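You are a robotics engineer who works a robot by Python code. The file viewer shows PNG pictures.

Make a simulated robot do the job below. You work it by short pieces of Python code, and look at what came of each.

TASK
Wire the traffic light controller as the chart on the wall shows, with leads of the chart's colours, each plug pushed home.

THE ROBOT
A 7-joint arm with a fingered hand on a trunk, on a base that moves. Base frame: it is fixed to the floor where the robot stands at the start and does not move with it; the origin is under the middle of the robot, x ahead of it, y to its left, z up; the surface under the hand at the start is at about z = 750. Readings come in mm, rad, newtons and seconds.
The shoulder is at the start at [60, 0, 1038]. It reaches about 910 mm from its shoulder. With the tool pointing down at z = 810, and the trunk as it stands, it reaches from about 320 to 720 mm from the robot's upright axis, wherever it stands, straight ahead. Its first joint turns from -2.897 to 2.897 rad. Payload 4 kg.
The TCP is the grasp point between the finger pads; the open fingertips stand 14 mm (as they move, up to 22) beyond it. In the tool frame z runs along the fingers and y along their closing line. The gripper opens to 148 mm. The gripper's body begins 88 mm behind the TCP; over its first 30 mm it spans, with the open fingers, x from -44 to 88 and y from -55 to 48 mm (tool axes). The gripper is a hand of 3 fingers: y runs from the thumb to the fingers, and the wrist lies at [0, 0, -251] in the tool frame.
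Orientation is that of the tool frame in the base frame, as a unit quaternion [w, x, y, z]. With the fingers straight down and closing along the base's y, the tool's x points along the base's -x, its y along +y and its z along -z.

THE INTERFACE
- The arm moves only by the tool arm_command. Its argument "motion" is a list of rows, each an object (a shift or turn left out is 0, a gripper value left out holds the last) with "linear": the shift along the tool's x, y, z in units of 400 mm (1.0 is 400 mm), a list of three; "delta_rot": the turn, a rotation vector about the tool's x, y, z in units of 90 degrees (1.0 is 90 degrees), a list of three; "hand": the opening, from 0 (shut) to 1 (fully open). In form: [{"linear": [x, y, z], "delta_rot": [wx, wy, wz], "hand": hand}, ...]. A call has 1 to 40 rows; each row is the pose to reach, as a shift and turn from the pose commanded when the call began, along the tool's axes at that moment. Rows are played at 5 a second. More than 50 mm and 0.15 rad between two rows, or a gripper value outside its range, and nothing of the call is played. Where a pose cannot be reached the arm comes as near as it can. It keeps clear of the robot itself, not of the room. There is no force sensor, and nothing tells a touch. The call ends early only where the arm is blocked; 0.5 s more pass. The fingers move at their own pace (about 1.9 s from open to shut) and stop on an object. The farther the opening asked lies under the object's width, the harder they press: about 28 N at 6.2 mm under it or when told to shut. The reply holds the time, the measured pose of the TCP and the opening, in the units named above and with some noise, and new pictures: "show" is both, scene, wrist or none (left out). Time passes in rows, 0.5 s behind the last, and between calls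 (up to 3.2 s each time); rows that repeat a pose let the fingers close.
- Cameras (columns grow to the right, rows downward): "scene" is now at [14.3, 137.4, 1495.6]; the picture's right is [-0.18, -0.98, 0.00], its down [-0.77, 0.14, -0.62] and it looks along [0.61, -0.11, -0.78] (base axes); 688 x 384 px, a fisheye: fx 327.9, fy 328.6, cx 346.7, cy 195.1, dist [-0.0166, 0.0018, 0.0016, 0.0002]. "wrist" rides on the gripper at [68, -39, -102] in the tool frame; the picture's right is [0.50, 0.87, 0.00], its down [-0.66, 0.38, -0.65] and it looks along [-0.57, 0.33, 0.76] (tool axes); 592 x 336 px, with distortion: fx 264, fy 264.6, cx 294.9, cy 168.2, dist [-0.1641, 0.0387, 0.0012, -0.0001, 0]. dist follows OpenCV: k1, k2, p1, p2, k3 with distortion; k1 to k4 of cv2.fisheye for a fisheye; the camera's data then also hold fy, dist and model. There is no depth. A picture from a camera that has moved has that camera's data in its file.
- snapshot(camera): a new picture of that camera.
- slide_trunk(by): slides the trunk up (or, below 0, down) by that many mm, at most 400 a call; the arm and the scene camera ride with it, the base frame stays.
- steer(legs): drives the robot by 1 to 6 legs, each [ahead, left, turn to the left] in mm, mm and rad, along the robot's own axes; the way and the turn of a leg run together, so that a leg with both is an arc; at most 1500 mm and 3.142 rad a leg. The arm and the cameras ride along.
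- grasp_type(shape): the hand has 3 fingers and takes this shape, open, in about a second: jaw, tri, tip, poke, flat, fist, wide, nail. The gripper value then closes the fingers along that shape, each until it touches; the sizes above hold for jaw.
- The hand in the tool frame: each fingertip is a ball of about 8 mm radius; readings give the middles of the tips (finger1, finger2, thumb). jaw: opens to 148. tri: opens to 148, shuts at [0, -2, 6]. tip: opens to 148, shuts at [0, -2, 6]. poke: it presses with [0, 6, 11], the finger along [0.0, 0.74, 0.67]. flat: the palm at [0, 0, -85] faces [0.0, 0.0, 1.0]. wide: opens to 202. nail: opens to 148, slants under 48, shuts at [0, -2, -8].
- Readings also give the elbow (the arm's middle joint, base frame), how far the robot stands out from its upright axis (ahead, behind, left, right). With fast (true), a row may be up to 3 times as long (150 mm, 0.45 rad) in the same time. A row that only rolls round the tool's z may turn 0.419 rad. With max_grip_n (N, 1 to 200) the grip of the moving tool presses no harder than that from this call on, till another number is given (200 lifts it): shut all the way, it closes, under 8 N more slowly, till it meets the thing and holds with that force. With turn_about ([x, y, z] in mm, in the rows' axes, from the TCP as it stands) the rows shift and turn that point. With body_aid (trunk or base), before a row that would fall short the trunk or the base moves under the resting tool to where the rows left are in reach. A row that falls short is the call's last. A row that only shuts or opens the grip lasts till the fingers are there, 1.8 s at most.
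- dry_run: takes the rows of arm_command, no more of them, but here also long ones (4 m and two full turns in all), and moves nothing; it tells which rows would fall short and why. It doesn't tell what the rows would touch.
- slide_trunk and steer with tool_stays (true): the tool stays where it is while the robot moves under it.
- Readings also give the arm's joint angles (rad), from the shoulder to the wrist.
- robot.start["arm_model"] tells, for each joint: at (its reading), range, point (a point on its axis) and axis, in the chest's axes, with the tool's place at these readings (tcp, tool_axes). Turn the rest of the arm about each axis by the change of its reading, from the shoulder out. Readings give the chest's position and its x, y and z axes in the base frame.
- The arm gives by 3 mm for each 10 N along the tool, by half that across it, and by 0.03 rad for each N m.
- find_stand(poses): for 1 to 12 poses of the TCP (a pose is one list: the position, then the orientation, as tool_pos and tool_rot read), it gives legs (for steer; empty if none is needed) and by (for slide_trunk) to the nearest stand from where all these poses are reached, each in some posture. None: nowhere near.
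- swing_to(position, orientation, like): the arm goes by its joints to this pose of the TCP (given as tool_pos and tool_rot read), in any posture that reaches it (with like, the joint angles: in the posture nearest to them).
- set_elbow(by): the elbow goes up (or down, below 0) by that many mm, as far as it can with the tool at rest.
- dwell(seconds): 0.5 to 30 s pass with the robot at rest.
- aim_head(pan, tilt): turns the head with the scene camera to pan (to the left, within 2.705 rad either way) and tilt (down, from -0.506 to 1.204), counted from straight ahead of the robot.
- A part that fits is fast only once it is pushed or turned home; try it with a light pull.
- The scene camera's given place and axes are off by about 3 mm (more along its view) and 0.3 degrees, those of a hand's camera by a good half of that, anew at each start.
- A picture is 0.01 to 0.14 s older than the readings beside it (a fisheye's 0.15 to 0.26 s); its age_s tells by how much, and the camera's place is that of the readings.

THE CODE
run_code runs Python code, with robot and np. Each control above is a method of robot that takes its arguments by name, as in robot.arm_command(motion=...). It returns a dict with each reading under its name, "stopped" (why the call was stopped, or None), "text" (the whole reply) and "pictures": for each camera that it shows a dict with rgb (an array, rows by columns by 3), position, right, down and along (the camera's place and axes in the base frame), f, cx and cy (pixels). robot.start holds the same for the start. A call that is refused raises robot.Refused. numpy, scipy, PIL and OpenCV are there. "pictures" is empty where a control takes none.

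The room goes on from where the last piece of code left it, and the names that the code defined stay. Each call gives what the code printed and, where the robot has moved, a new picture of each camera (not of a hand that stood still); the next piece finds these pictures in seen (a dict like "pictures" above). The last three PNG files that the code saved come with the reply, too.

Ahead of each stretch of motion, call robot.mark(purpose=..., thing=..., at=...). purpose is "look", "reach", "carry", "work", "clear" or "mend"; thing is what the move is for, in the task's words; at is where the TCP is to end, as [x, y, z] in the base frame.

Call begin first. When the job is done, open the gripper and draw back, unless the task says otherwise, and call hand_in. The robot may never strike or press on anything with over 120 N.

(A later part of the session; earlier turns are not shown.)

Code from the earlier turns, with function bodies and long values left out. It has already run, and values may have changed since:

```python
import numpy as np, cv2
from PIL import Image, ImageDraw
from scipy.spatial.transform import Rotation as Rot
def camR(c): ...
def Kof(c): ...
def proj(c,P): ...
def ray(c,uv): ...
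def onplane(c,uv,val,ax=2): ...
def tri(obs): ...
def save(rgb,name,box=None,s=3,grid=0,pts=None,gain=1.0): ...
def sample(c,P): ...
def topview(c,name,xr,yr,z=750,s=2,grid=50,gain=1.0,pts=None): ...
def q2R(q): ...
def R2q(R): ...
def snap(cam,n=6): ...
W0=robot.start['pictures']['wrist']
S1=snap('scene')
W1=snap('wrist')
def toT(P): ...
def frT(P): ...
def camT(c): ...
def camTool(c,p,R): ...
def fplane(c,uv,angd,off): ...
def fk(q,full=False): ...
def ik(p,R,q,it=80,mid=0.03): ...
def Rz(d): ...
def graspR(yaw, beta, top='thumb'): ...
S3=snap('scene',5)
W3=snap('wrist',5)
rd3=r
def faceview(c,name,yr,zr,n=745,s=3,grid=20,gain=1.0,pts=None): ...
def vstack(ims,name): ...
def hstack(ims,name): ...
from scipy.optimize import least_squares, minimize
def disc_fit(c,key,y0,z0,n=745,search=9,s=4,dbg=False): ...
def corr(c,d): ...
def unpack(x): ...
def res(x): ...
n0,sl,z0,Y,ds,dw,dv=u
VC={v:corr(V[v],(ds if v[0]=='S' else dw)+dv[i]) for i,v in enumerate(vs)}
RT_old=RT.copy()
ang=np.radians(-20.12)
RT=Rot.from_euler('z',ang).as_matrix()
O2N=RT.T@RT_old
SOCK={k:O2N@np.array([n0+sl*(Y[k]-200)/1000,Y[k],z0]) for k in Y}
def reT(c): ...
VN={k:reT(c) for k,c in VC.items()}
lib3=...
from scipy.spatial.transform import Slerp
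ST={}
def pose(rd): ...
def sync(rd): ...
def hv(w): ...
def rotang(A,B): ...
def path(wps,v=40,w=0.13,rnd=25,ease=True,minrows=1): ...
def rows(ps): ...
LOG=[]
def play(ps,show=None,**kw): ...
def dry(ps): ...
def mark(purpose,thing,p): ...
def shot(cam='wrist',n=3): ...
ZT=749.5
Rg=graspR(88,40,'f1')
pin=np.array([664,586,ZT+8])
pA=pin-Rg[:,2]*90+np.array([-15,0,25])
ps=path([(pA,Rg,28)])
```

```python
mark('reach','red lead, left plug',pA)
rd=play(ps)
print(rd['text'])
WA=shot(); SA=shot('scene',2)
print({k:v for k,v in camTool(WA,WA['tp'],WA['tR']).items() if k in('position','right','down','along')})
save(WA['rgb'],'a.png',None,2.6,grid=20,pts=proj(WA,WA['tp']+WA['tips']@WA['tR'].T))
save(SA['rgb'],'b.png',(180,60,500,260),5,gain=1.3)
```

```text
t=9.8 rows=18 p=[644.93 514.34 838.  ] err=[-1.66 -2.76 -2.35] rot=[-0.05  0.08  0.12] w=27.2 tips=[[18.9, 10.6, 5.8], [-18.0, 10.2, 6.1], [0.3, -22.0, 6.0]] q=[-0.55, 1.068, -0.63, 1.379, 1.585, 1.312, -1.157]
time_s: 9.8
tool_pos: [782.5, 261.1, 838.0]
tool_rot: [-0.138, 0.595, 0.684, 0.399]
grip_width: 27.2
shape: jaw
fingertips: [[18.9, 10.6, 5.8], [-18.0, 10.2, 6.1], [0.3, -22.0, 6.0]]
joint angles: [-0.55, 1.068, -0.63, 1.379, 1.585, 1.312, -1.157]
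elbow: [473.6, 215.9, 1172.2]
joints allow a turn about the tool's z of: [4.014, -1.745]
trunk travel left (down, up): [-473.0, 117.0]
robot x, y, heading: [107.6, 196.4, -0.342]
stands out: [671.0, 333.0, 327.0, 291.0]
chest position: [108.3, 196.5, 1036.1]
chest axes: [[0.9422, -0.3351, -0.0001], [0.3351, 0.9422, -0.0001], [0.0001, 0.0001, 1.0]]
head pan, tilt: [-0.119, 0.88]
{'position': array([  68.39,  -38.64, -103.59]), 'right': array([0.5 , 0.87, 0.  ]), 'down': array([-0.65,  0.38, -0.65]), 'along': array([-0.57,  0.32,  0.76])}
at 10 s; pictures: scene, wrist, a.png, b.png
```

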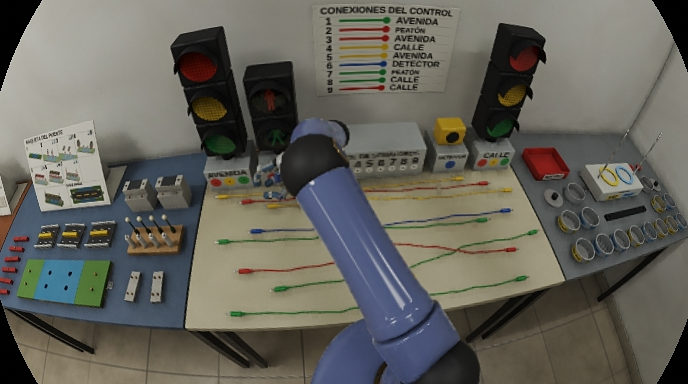

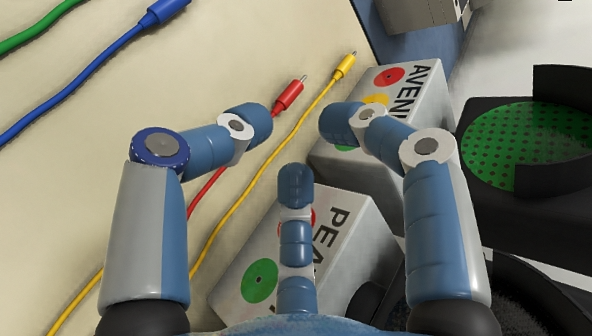

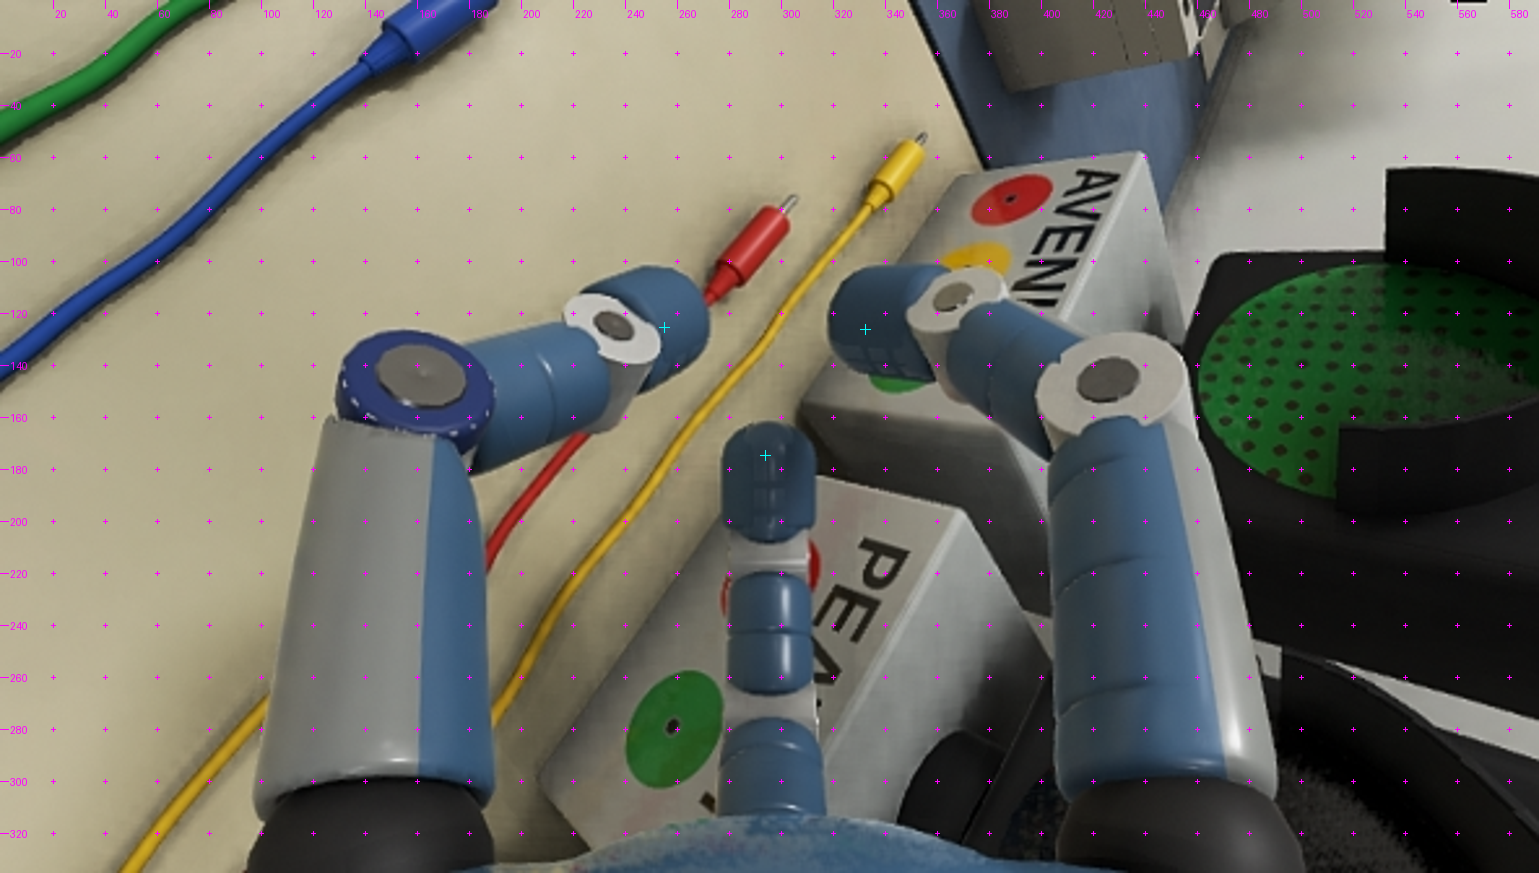

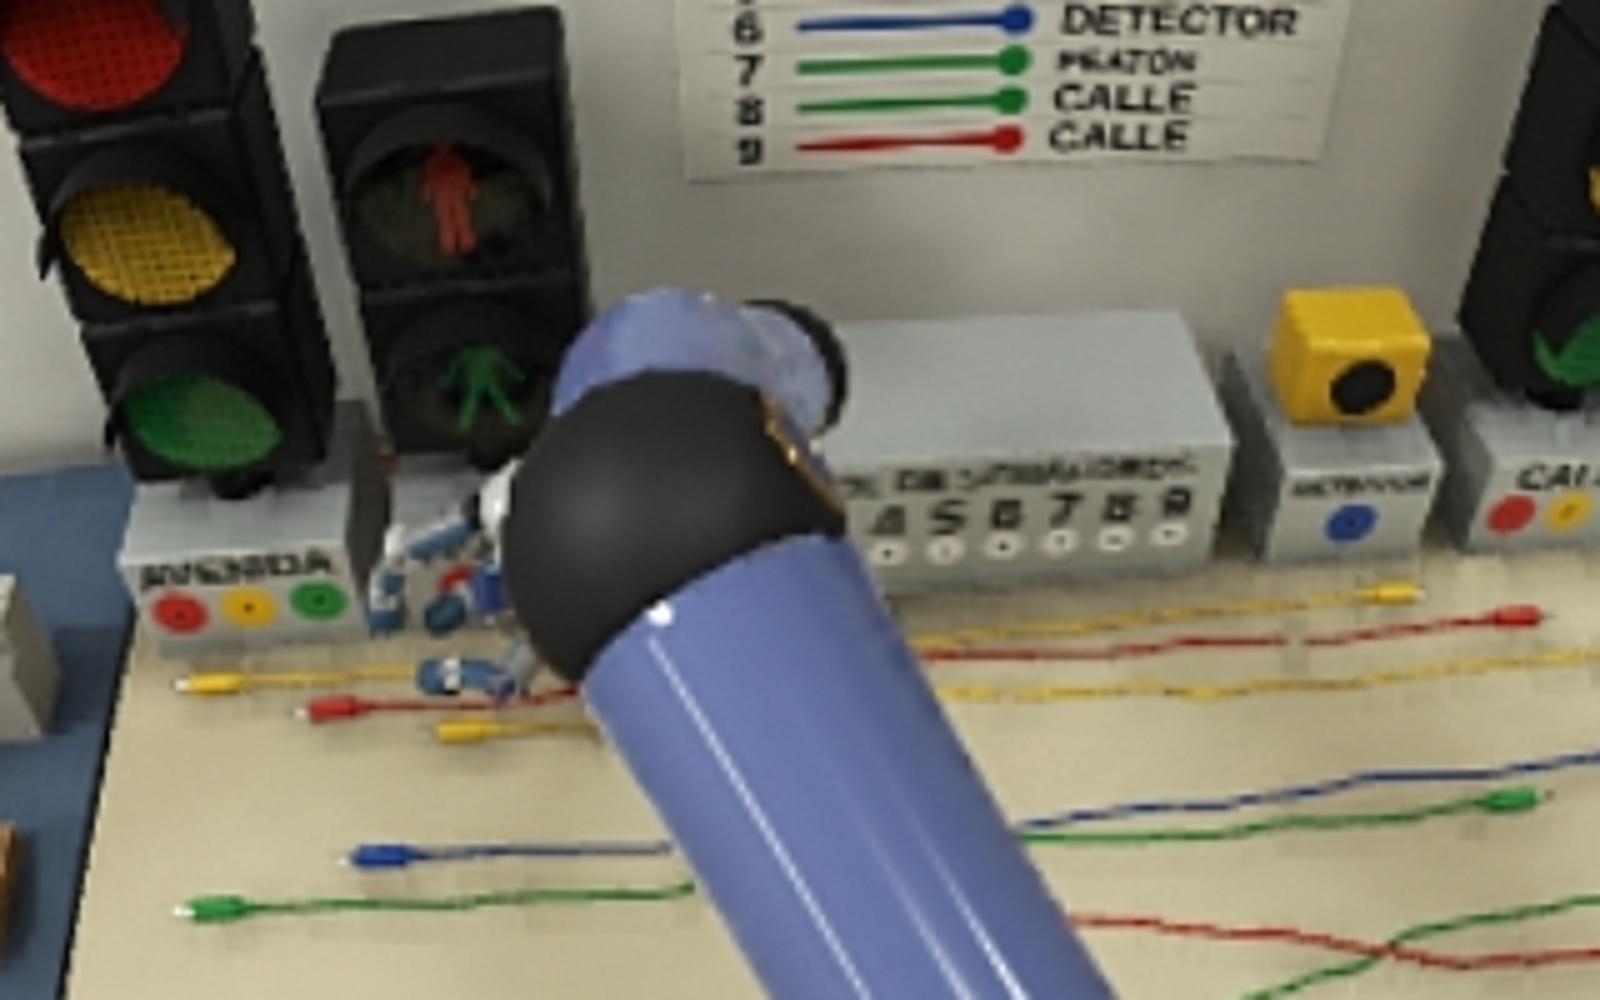

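```python
save(WA['rgb'],'a.png',(255,35,425,135),9,grid=10)
for k in ['Ar','Pg']:
    P,sc=disc_fit(WA,k,SOCK[k][1],SOCK[k][2],n=SOCK[k][0]); print(k,P,SOCK[k],proj(WA,P))
vstack([faceview(WA,None,(400,730),(740,850),n=724.7,s=4,grid=10,gain=1.1),faceview(SA,None,(-310,730),(740,870),n=724.7,s=1.4,grid=50,gain=1.1,pts=list(SOCK.values()))],'b.png')
topview(WA,'c.png',(630,730),(540,720),z=756,s=7,grid=10)
```

```text
Ar [724.7  692.48 784.69] [724.7  690.98 786.19] [[388.25  76.36]]
Pg [724.69 451.9  786.19] [724.69 455.65 786.19] [[258.6  279.27]]
at 10 s; pictures: a.png, b.png, c.png
```

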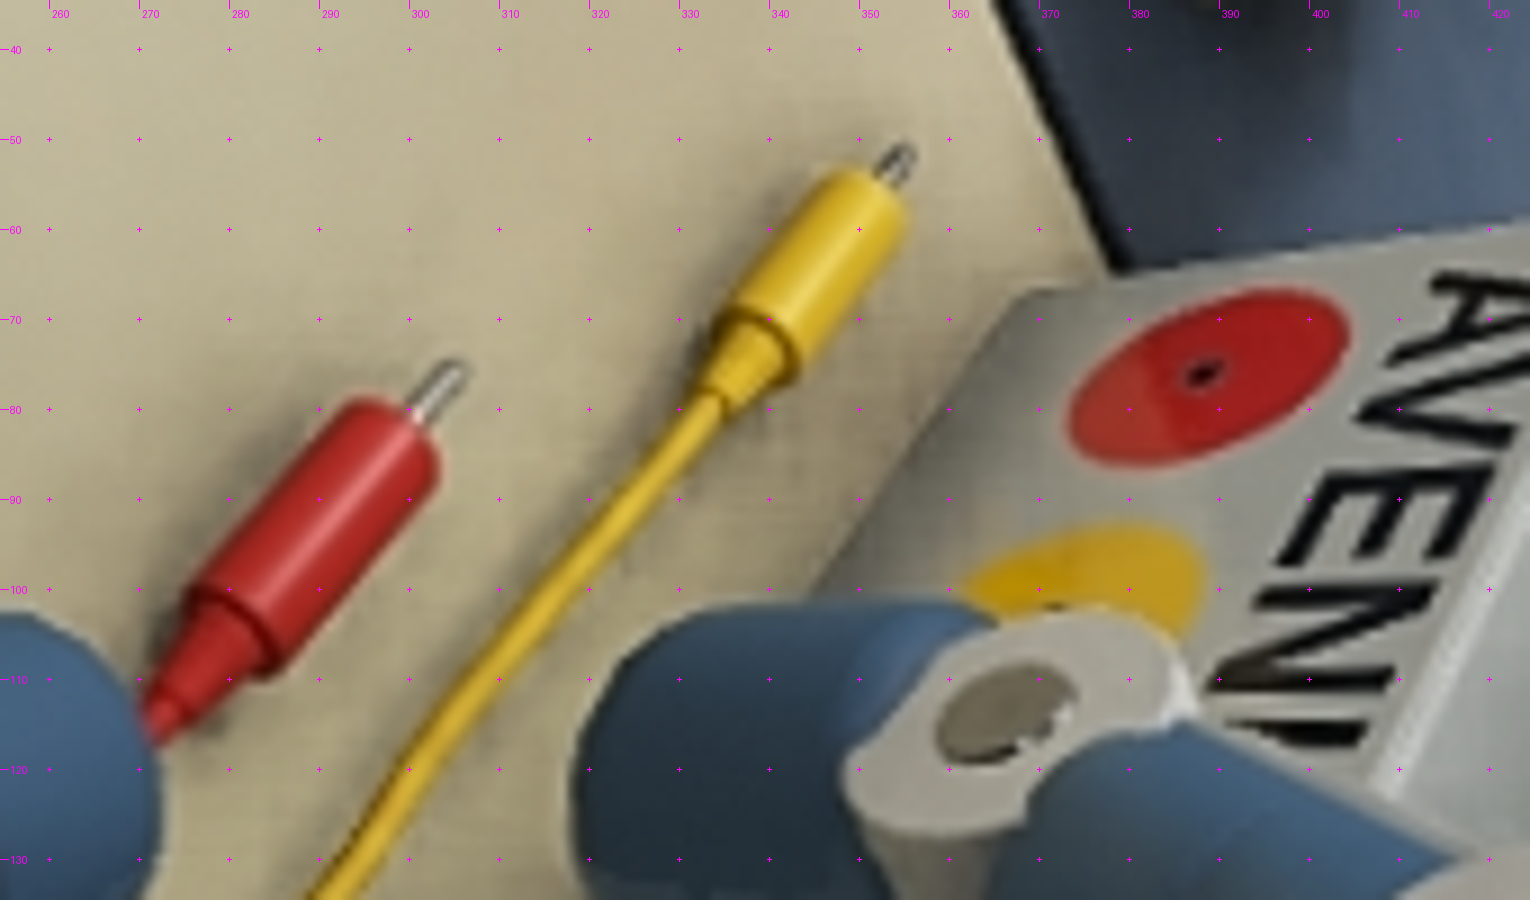

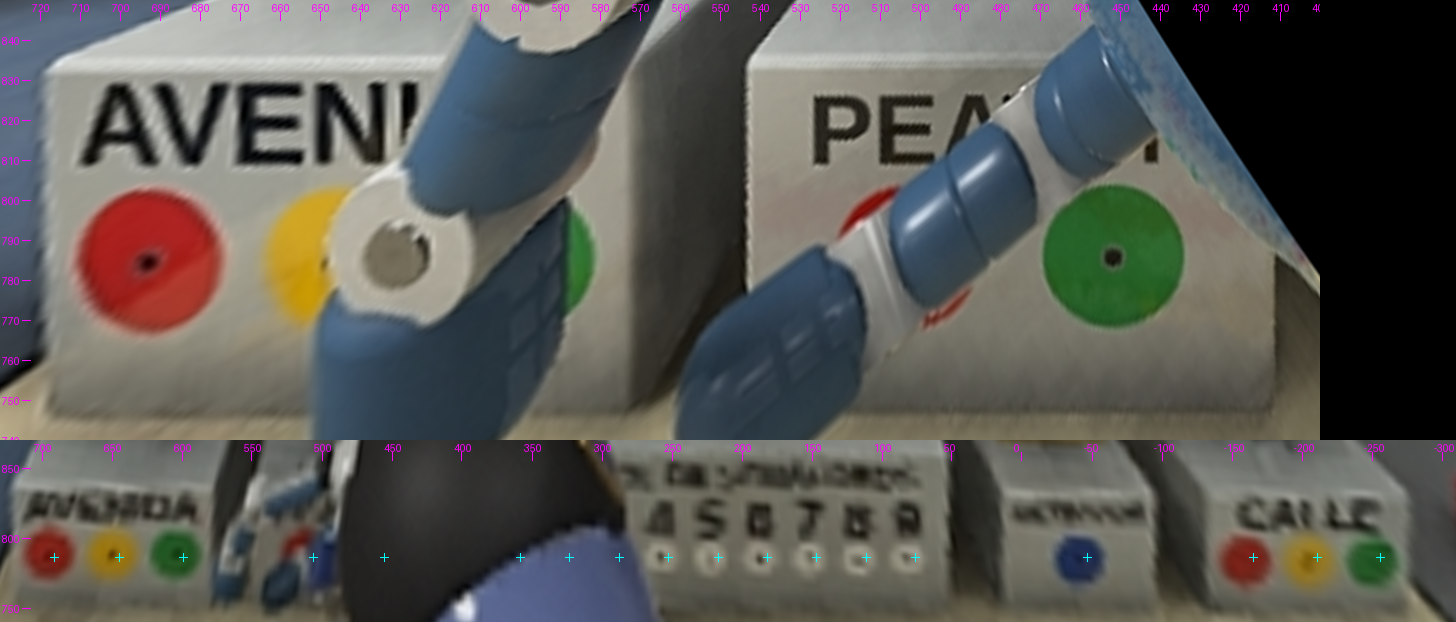

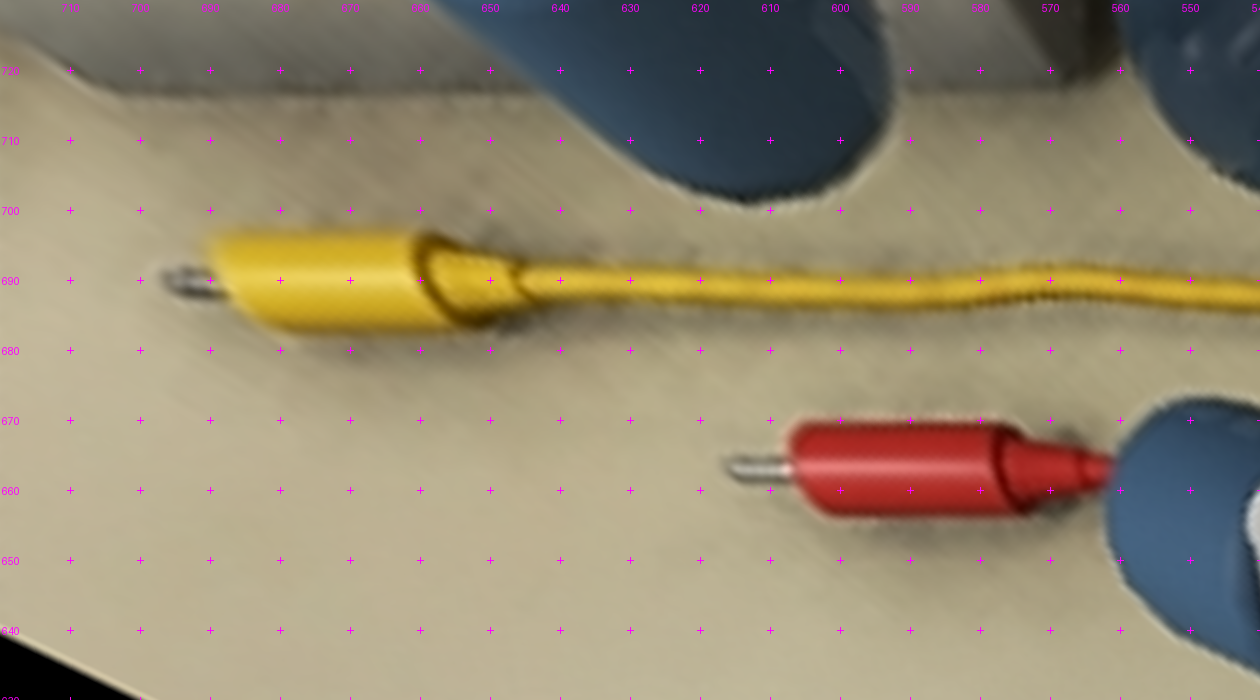

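```python
np.set_printoptions(precision=3)
for nm,c,r_ in [('start',W0,robot.start),('W1',W1,robot.start),('W3',W3,rd3),('seen',seen['wrist'],rd)]:
    t=camTool(c,np.array(r_['tool_pos']),q2R(r_['tool_rot'])); print(nm,t['position'],t['right'],t['down'],t['along'])
print(rd['tool_pos'],rd['tool_rot'],seen['wrist']['position'],frT(WA['position']))
print(open('now.json').read()[:1500])
np.set_printoptions(precision=2)
lib4=r'''
LB,RB,LP,RP=28.0,6.0,14.0,2.0
def chroma(I,col):
    I=np.asarray(I,np.float32); R,G,B=I[...,0],I[...,1],I[...,2]; S=R+G+B+25
    if col=='red': return (R-np.maximum(G,B))/S*3
    if col=='green': return (G-np.maximum(R,B))/S*3
    if col=='blue': return (B-G*1.15)/S*3
    if col=='yellow': return ((R+G)/2-B)/S*3
def axis(yaw,pit):
    a,b=np.radians([yaw,pit]); return np.array([np.cos(a)*np.cos(b),np.sin(a)*np.cos(b),np.sin(b)])
def frame(c,F,a):
    v=np.asarray(c['position'])-F; v=v-a*(v@a); D=np.linalg.norm(v); v/=D; return v,np.cross(a,v),D
def plug_pts(c,F,a,rb=None):
    """model edge points and points just outside them"""
    rb=rb or RB
    v,w,D=frame(c,F,a); s=rb/D; cs=np.sqrt(1-s*s); P=[];Q=[];kind=[]
    for sg in (1,-1):
        nrm=v*s+w*cs*sg
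        for t in np.arange(1.5,LB-1,1.0): p=F-a*t+nrm*rb; P.append(p); Q.append(p+nrm); kind.append(0)
    for th in np.radians(np.arange(-66,67,11)):
        nrm=v*np.cos(th)+w*np.sin(th); p=F+nrm*rb; P.append(p); Q.append(p+a); kind.append(1)
    for th in np.radians(np.arange(-55,56,11)):
        nrm=v*np.cos(th)+w*np.sin(th); p=F-a*LB+nrm*rb; P.append(p); Q.append(p-a); kind.append(2)
    return np.array(P),np.array(Q),np.array(kind)
def finger_caps(tips):
    C=[]
    for t in tips:
        t=np.asarray(t,float); r=np.hypot(t[0],t[1]); u=np.array([t[0],t[1],0])/r
        dip=np.array([r+0.5,t[2]-20]); b=np.array([38,-92.]); d=dip-b; L=np.linalg.norm(d); d/=L
        aa=(55**2-33**2+L*L)/(2*L); h=np.sqrt(max(0,55**2-aa*aa)); pip=b+aa*d+h*np.array([d[1],-d[0]])
        f=lambda q:u*q[0]+np.array([0,0,q[1]])
        C+=[(t,f(dip),9.5),(f(dip),f(pip),9.5),(f(pip),f(b),11.5)]
    return C
def occluded(c,P,margin=0.7):
    if 'tips' not in c: return np.zeros(len(P),bool)
    o=np.asarray(c['position']); d=P-o; L=np.linalg.norm(d,axis=1); d=d/L[:,None]; m=np.zeros(len(P),bool)
    for A,B,r in finger_caps(c['tips']):
        for s in np.linspace(0,1,12):
            X=c['tp']+c['tR']@(A+(B-A)*s)-o; t=d@X; dist=np.sqrt(np.maximum(X@X-t*t,0))
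            m|=(dist<r+margin)&(t<L+1)
    return m
def samp2(I,uv): return cv2.remap(I,uv[...,0].astype(np.float32),uv[...,1].astype(np.float32),cv2.INTER_CUBIC)
def plug_edges(c,col,F,a,rng):
    P,Q,kind=plug_pts(c,F,a); uv=proj(c,P); nq=proj(c,Q)-uv
    tg=np.zeros_like(uv)
    for k in (1,2):
        i=np.where(kind==k)[0]; tg[i]=np.gradient(uv[i],axis=0)
    i=np.where(kind==0)[0]; tg[i]=proj(c,P[i]+a)-uv[i]
    nr=np.stack([tg[:,1],-tg[:,0]],1); nr/=np.linalg.norm(nr,axis=1)[:,None]; nr*=np.sign((nr*nq).sum(1))[:,None]
    ts=np.arange(-rng-1,rng+1.01,0.25); G=uv[:,None]+nr[:,None]*ts[None,:,None]
    I=samp2(np.asarray(c['rgb'],np.float32),G); C=chroma(I,col); Lm=I.sum(2)
    ok=~occluded(c,P); E=uv.copy()
    ok&=(uv[:,0]>3)&(uv[:,1]>3)&(uv[:,0]<c['rgb'].shape[1]-4)&(uv[:,1]<c['rgb'].shape[0]-4)
    for j in range(len(P)):
        if kind[j]<2:
            g=C[j,:-8]-C[j,8:]; k=int(g.argmax())
            if g[k]<0.12: ok[j]=False; continue
            # sharpen with the full colour gradient near the chroma edge
            gg=np.linalg.norm(I[j,:-4]-I[j,4:],axis=1); t2=ts[2:-2]; wgt=np.exp(-0.5*((t2-ts[k+4])/1.2)**2)*gg**2
            t=(wgt*t2).sum()/wgt.sum()
        else:
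            g=(Lm[j,:-4]-Lm[j,4:])/Lm[j].max(); k=int(g.argmax())
            if g[k]<0.06 or C[j,k+2]<0.15: ok[j]=False; continue
            t=ts[k+2]
        E[j]=uv[j]+nr[j]*t
    return E,nr,ok,kind
def fit_plug(c,col,x0,prior=None,rngs=(6,4,2.5,2,2),verbose=True):
    """x = F(3), yaw, pitch, edge bias px"""
    x=np.r_[x0[:5],0.0]
    for rng in rngs:
        E,nr,ok,kind=plug_edges(c,col,x[:3],axis(x[3],x[4]),rng)
        def f(x):
            P,_,_=plug_pts(c,x[:3],axis(x[3],x[4])); r=(((proj(c,P)-E)*nr).sum(1)+x[5]*(kind<2))[ok]/0.35
            r=np.sign(r)*np.sqrt(2*(np.sqrt(1+r*r)-1))
            return np.r_[r*0.6,x[5]/0.25,prior(x) if prior else []]
        o=least_squares(f,x,diff_step=None,x_scale=[1,1,1,2,2,.3]); x=o.x
    try: sd=np.sqrt(np.diag(np.linalg.inv(o.jac.T@o.jac)))
    except Exception: sd=np.zeros(6)
    if verbose: print('plug',x,'sd',sd,'n',[int((ok&(kind==k)).sum()) for k in range(3)],'rms',round(float(np.sqrt(np.mean(o.fun**2))),2))
    return x,(E,ok)
def draw_plug(c,x,name,E=None,half=(55,45),s=9,extra=None,ctr=None,gain=1.0):
    F=x[:3]; a=axis(x[3],x[4]); m=proj(c,F-a*5)[0] if ctr is None else ctr
    box=[int(m[0]-half[0]),int(m[1]-half[1]),int(m[0]+half[0]),int(m[1]+half[1])]
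    im=save(c['rgb'],None,box,s,grid=10,gain=gain); D=ImageDraw.Draw(im)
    def dot(uv,col,r=1):
        for u,v in uv: X=(u-box[0]+.5)*s; Y=(v-box[1]+.5)*s; D.ellipse([X-r,Y-r,X+r,Y+r],fill=col)
    P,_,_=plug_pts(c,F,a); dot(proj(c,P),(0,255,255),1.3)
    v,w,_=frame(c,F,a); th=np.linspace(0,2*np.pi,16)
    dot(proj(c,[F+a*t+w*sg*RP for t in np.arange(3,LP-1,1.5) for sg in(1,-1)]),(0,255,0),1.3); dot(proj(c,F+a*LP),(255,0,255),2.5)
    if E is not None: dot(E[0][E[1]],(255,255,255),0.8)
    if extra is not None: dot(proj(c,extra),(255,128,0),1.5)
    if name: im.save(name)
    return im
'''
open('lib4.py','w').write(lib4); exec(lib4)
ZT=747.4
xA,E=fit_plug(WA,'red',[666,608,ZT+6,89,0],prior=lambda x:[(x[2]-ZT-6)/0.1,x[4]/0.2])
draw_plug(WA,xA,'a.png',E,half=(40,35),s=12)
xA2,E=fit_plug(WA,'red',xA,prior=lambda x:[x[4]/0.2])
xY,E=fit_plug(WA,'yellow',[691,689,ZT+6,89,0],prior=lambda x:[(x[2]-ZT-6)/0.1,x[4]/0.2])
```

```text
start [  68.4  -40.5 -101.8] [0.5   0.866 0.   ] [-0.657  0.379 -0.652] [-0.565  0.326  0.758]
W1 [  68.4  -40.5 -101.8] [0.5   0.866 0.   ] [-0.657  0.379 -0.652] [-0.565  0.325  0.758]
W3 [  67.297  -39.861 -102.956] [0.501 0.866 0.002] [-0.655  0.38  -0.653] [-0.566  0.326  0.757]
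seen [  68.39   -38.644 -103.592] [0.501 0.866 0.003] [-0.655  0.381 -0.653] [-0.566  0.325  0.757]
[782.5, 261.1, 838.0] [-0.138, 0.595, 0.684, 0.399] [699.8 236.7 935.3] [699.8 236.7 935.3]
{"scene": "pics/042_scene", "wrist": "pics/042_wrist"}
plug [664.14 604.43 753.4   90.15  -0.     0.09] sd [0.16 0.18 0.1  0.53 0.2  0.07] n [52, 13, 11] rms 0.28
plug [664.07 604.31 753.58  90.1   -0.01   0.08] sd [1.17 1.74 2.46 0.56 0.2  0.13] n [52, 13, 11] rms 0.28
plug [691.31 685.55 753.4   90.     0.02  -0.09] sd [0.2  0.27 0.1  0.65 0.19 0.08] n [52, 13, 11] rms 0.28
at 10 s; pictures: a.png
```

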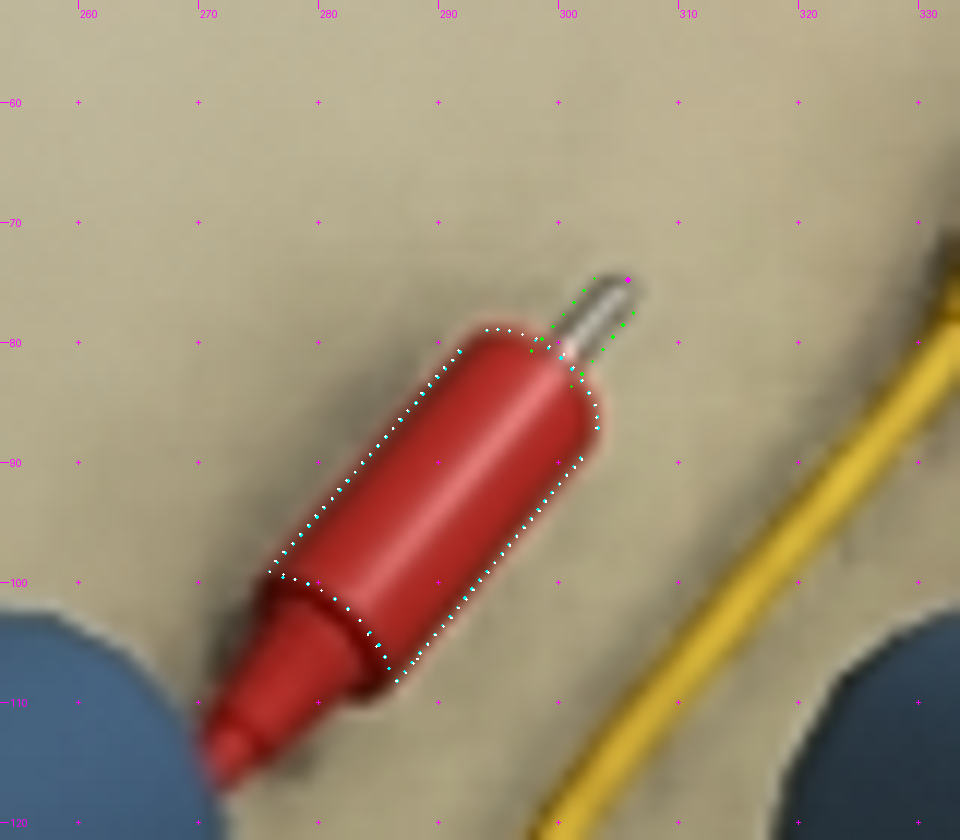

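```python
CP=np.array([67.9,-39.2,-102.3]); ph=np.arcsin(0.6520)
CR=np.array([[0.5,np.sqrt(.75),0],[-np.sqrt(.75)*np.cos(ph),0.5*np.cos(ph),-np.sin(ph)],[-np.sqrt(.75)*np.sin(ph),0.5*np.sin(ph),np.cos(ph)]])
def campose(c):
    R=Rot.from_matrix(camR(c).T@CR).as_matrix(); return np.asarray(c['position'])-R@CP,R
def shot(cam='wrist',n=3):
    c=camT(snap(cam,n)); c['rp'],c['rR']=pose(ST['rd']); c['cp'],c['cR']=ST['p'].copy(),ST['R'].copy(); c['tips']=np.array(ST['rd']['fingertips']); c.pop('all'); c.pop('rd')
    if cam=='wrist':
        c['tp'],c['tR']=campose(c); print('cam pose - cmd',c['tp']-c['cp'],np.degrees(Rot.from_matrix(c['tR']@c['cR'].T).as_rotvec()))
    else: c['tp'],c['tR']=c['rp'],c['rR']
    return c
WA['tp'],WA['tR']=campose(WA); print(WA['tp']-ST['p'])
ST['p']=0.5*(WA['tp']+pose(rd)[0])
ETOP={'thumb':np.array([0,-1.,0]),'f1':np.array([np.sqrt(.75),.5,0])}
def pinch_tool(top,r=16.2): return -ETOP[top]*r/2+np.array([0,0,6.])
def grasp_pose(x,top,beta=40,back=22,h=8.0,yaw=None):
    R=graspR(x[3] if yaw is None else yaw,beta,top); P=x[:3]-axis(x[3],0)*back; P[2]=ZT+h
    return P-R@pinch_tool(top),R
pg,Rg=grasp_pose(xA,'f1'); pB=pg-Rg[:,2]*25+[0,0,6]
mark('reach','red lead, left plug',pg)
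rd=play(path([(pB,Rg,None)],v=30))
WB=shot()
xB,E=fit_plug(WB,'red',xA,prior=lambda x:[(x[2]-ZT-6)/0.1,x[4]/0.2])
xB2,E=fit_plug(WB,'red',xA,prior=lambda x:[x[4]/0.2])
draw_plug(WB,xB,'a.png',E,half=(75,55),s=9,extra=WB['tp']+WB['tips']@WB['tR'].T)
```

```text
[-1.48 -3.55 -1.14]
t=11.6 rows=5 p=[665.08 566.02 787.7 ] err=[0.84 2.14 0.17] rot=[-0.22  0.25 -0.25] w=27.2 tips=[[18.9, 10.6, 5.8], [-18.0, 10.2, 6.1], [0.3, -22.0, 6.0]] q=[-0.546, 1.255, -0.59, 1.117, 1.627, 1.26, -1.063]
cam pose - cmd [ 2.15  0.26 -0.3 ] [-0.36  0.13 -0.27]
plug [664.96 603.35 753.4   90.11  -0.     0.12] sd [0.14 0.18 0.1  0.57 0.2  0.1 ] n [41, 13, 0] rms 0.16
plug [664.11 602.18 755.08  90.03  -0.     0.01] sd [1.79 2.45 3.54 0.56 0.2  0.25] n [41, 13, 0] rms 0.15
at 12 s; pictures: scene, wrist, a.png
```

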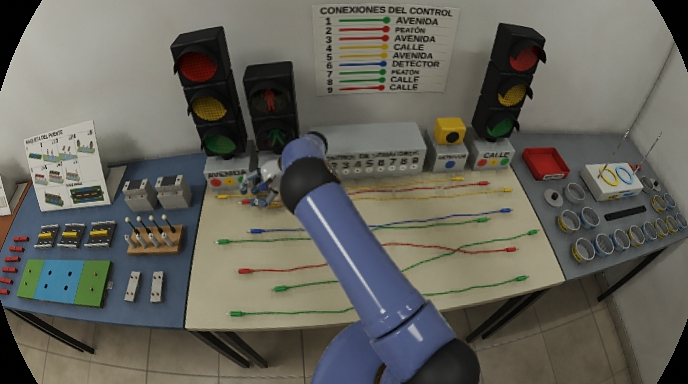

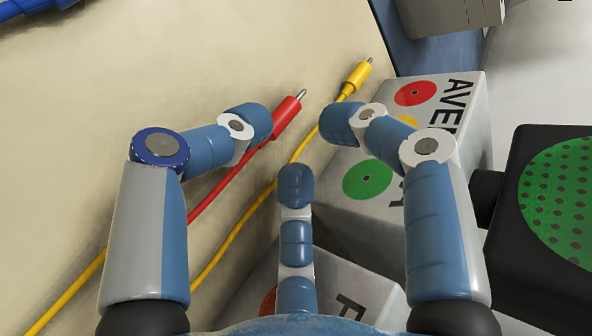

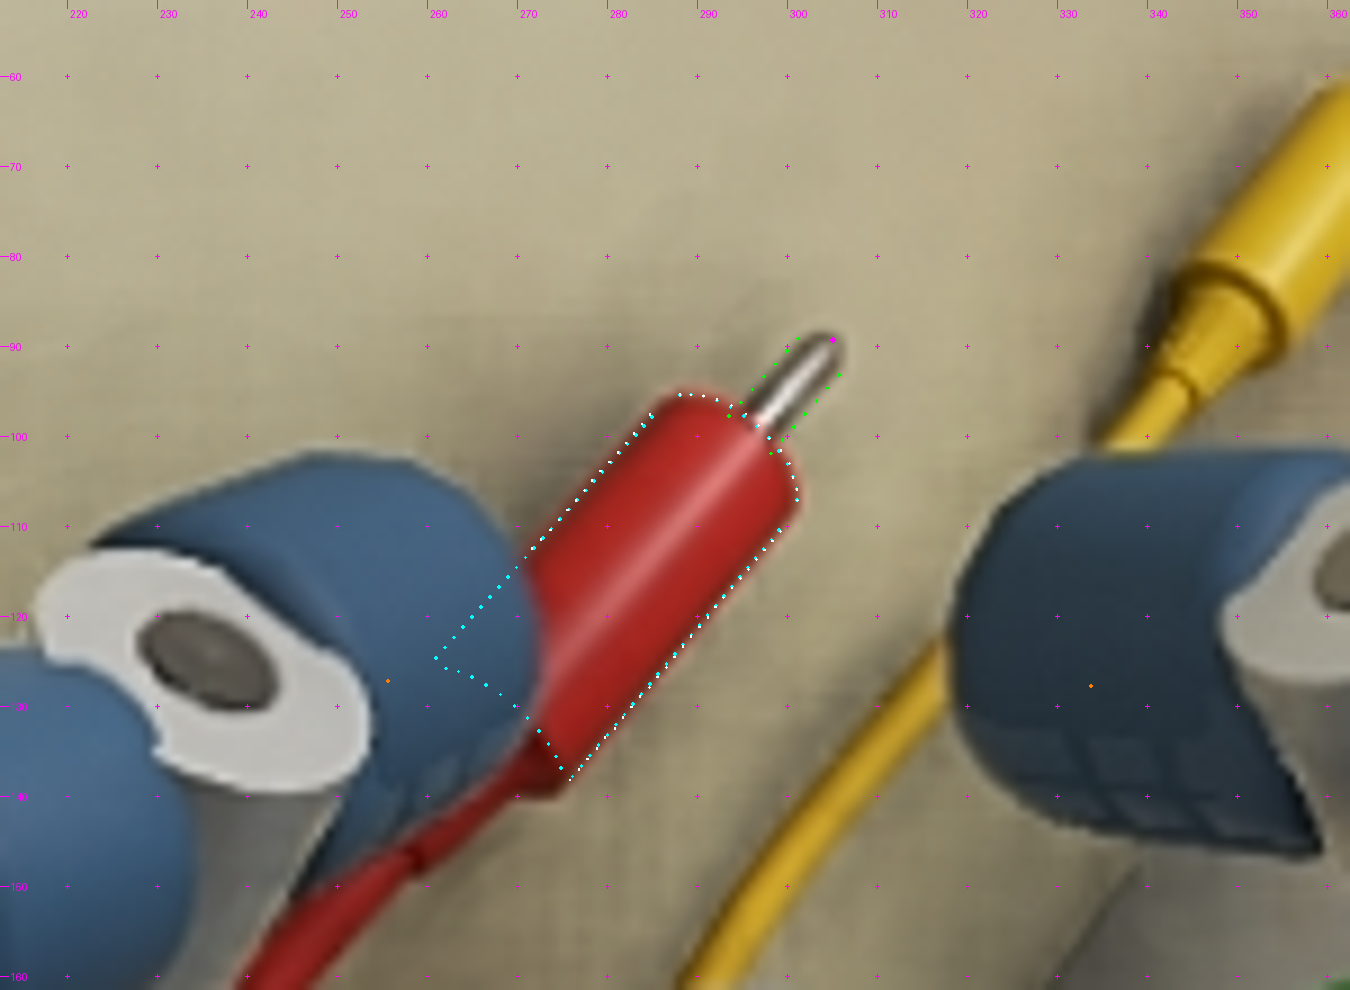

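```python
pg,Rg=grasp_pose(xB,'f1',h=8.3)
off=WB['tp']-WB['cp']; off[2]=0.5*(off[2]+(WB['rp']-WB['cp'])[2])
pg=pg-off; print(pg)
ps=path([(pg+[0,0,1.5],Rg,24)],v=14)
ps+=[(pg+[0,0,0.5],Rg,0),(pg,Rg,0),(pg,Rg,0)]
rd=play(ps)
WC=shot()
pr=lambda x:[(x[2]-ZT-6)/1,x[4]/3]
xC,E=fit_plug(WC,'red',xB,prior=pr)
draw_plug(WC,xC,'a.png',E,half=(75,55),s=9,extra=WC['tp']+WC['tips']@WC['tR'].T)
print(WC['tp']+WC['tips']@WC['tR'].T)
```

```text
[662.84 581.7  765.83]
t=13.5 rows=7 p=[663.16 580.87 767.2 ] err=[ 0.32 -0.83  1.37] rot=[-0.16  0.12 -0.27] w=8.6 tips=[[5.9, 4.8, 5.7], [-11.5, 8.3, 5.8], [-0.3, -13.2, 5.0]] q=[-0.553, 1.3, -0.564, 1.075, 1.641, 1.22, -1.058]
cam pose - cmd [2.67 0.26 1.68] [-0.17  0.03 -0.31]
plug [667.23 604.8  753.41  89.16  -0.29   0.01] sd [0.74 0.83 1.   7.02 2.92 0.25] n [5, 4, 0] rms 0.2
[[666.75 591.16 769.57]
 [678.45 582.6  759.32]
 [654.22 581.4  759.05]]
at 14 s; pictures: scene, wrist, a.png
```

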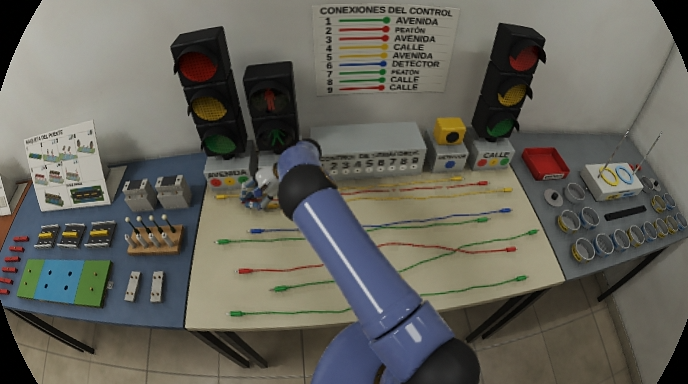

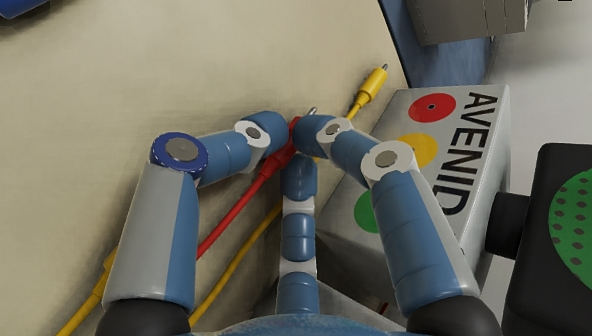

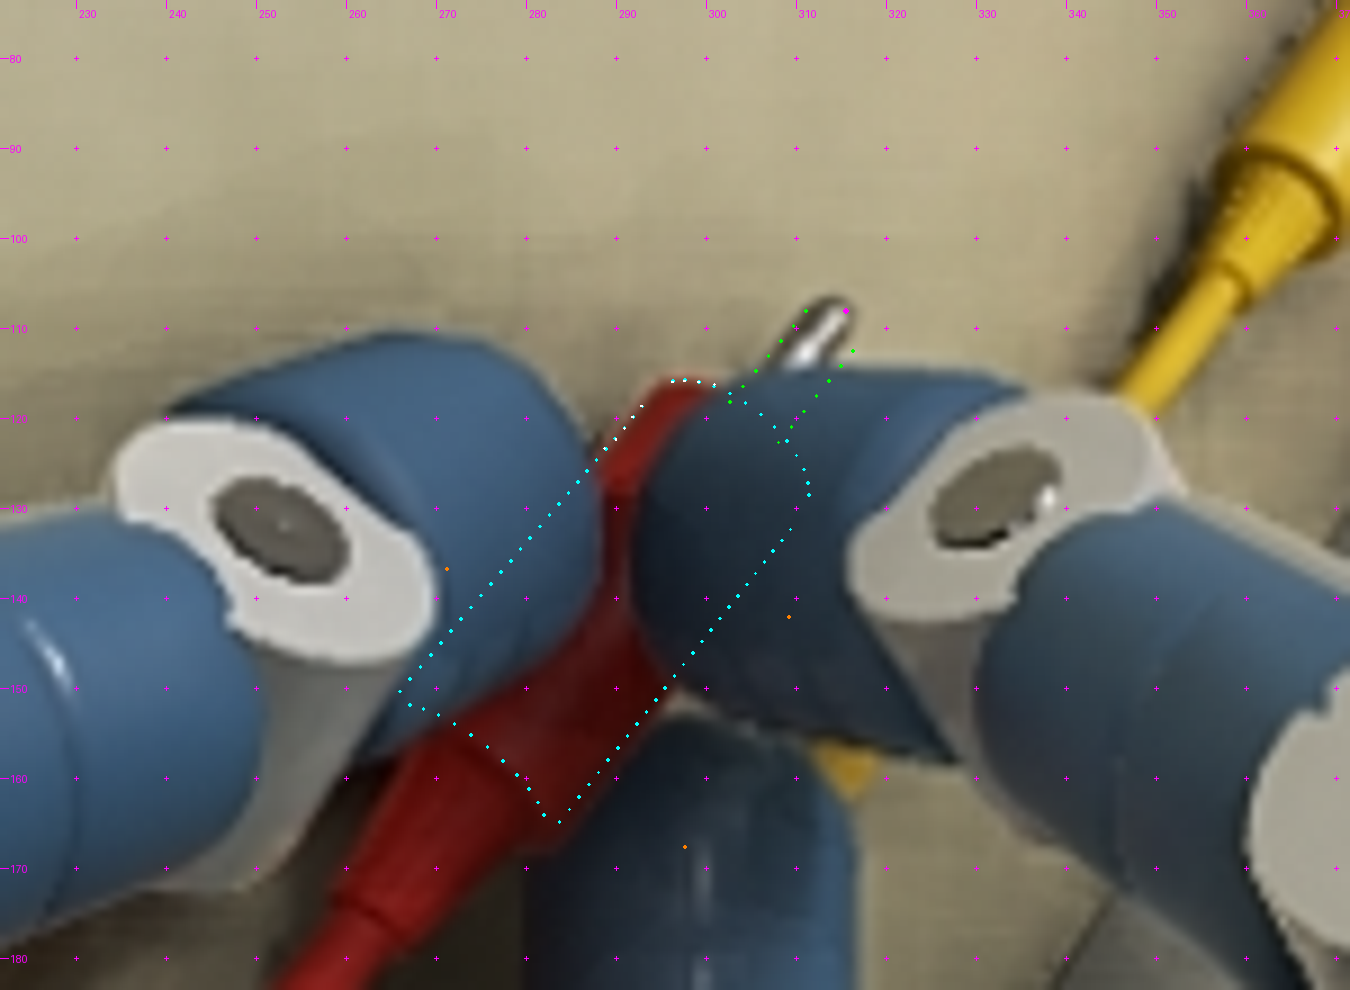

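```python
mark('carry','red lead, left plug',pg+[-15,-10,50])
rd=play(path([(pg+[0,0,15],Rg,0),(pg+[-15,-10,50],Rg,0)],v=14,rnd=8))
WD=shot()
save(WD['rgb'],'a.png',(220,75,375,190),9,grid=10,gain=1.5)
```

```text
t=15.4 rows=6 p=[648.61 572.02 816.2 ] err=[0.77 0.32 0.37] rot=[-0.2   0.09 -0.2 ] w=0.3 tips=[[2.6, 2.4, 6.6], [-6.1, 1.8, 5.4], [0.2, -5.9, 4.7]] q=[-0.595, 1.161, -0.599, 1.232, 1.614, 1.258, -1.077]
cam pose - cmd [ 3.07 -0.98 -0.39] [-0.21  0.07 -0.31]
at 15 s; pictures: scene, wrist, a.png
```

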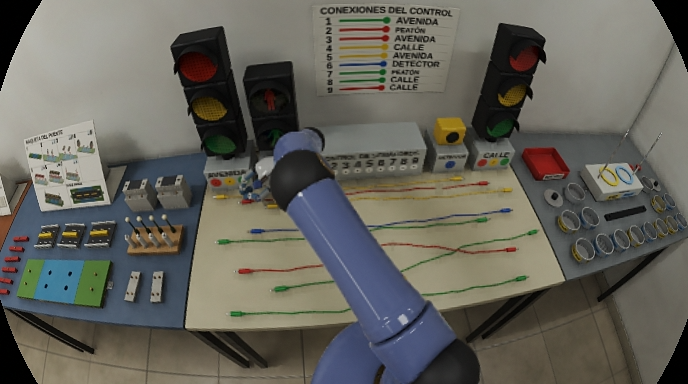

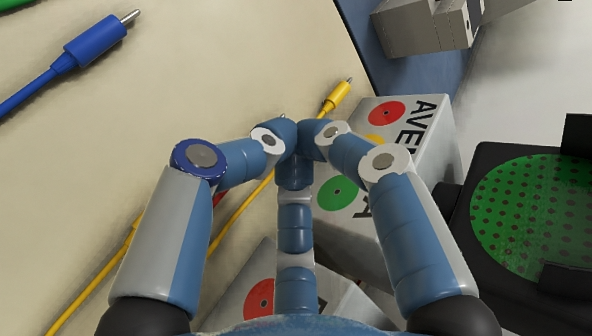

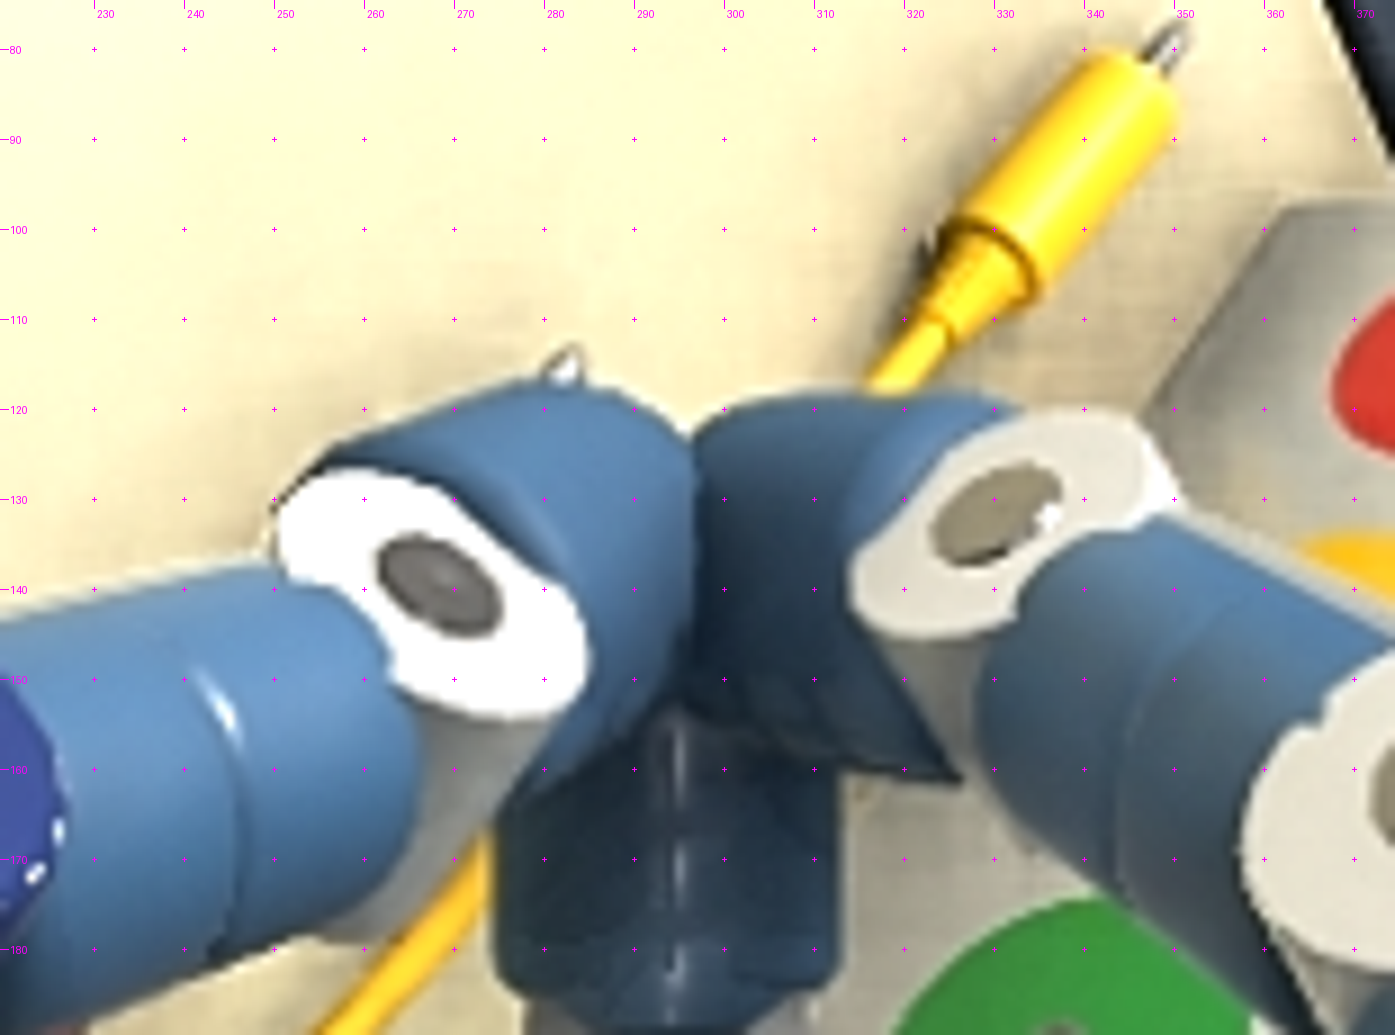

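```python
mark('mend','red lead, left plug',pg)
pB=pg-Rg[:,2]*25+[0,0,8]
rd=play(path([(pB,Rg,26)],v=14,minrows=4))
WE=shot()
xE,E=fit_plug(WE,'red',xB,prior=lambda x:[(x[2]-ZT-6)/0.1,x[4]/0.2])
draw_plug(WE,xE,'a.png',E,half=(75,55),s=9,extra=WE['tp']+WE['tips']@WE['tR'].T)
```

```text
t=16.9 rows=5 p=[665.61 564.3  789.4 ] err=[ 2.73  1.75 -0.5 ] rot=[-0.16  0.12 -0.27] w=25.8 tips=[[18.6, 11.1, 5.4], [-19.1, 10.2, 6.5], [0.2, -20.4, 5.3]] q=[-0.543, 1.241, -0.578, 1.134, 1.616, 1.255, -1.073]
cam pose - cmd [ 2.22  0.4  -0.62] [-0.22  0.03 -0.27]
plug [664.9  604.47 753.4   92.94  -0.     0.06] sd [0.14 0.18 0.1  0.59 0.2  0.1 ] n [41, 13, 0] rms 0.17
at 17 s; pictures: scene, wrist, a.png
```

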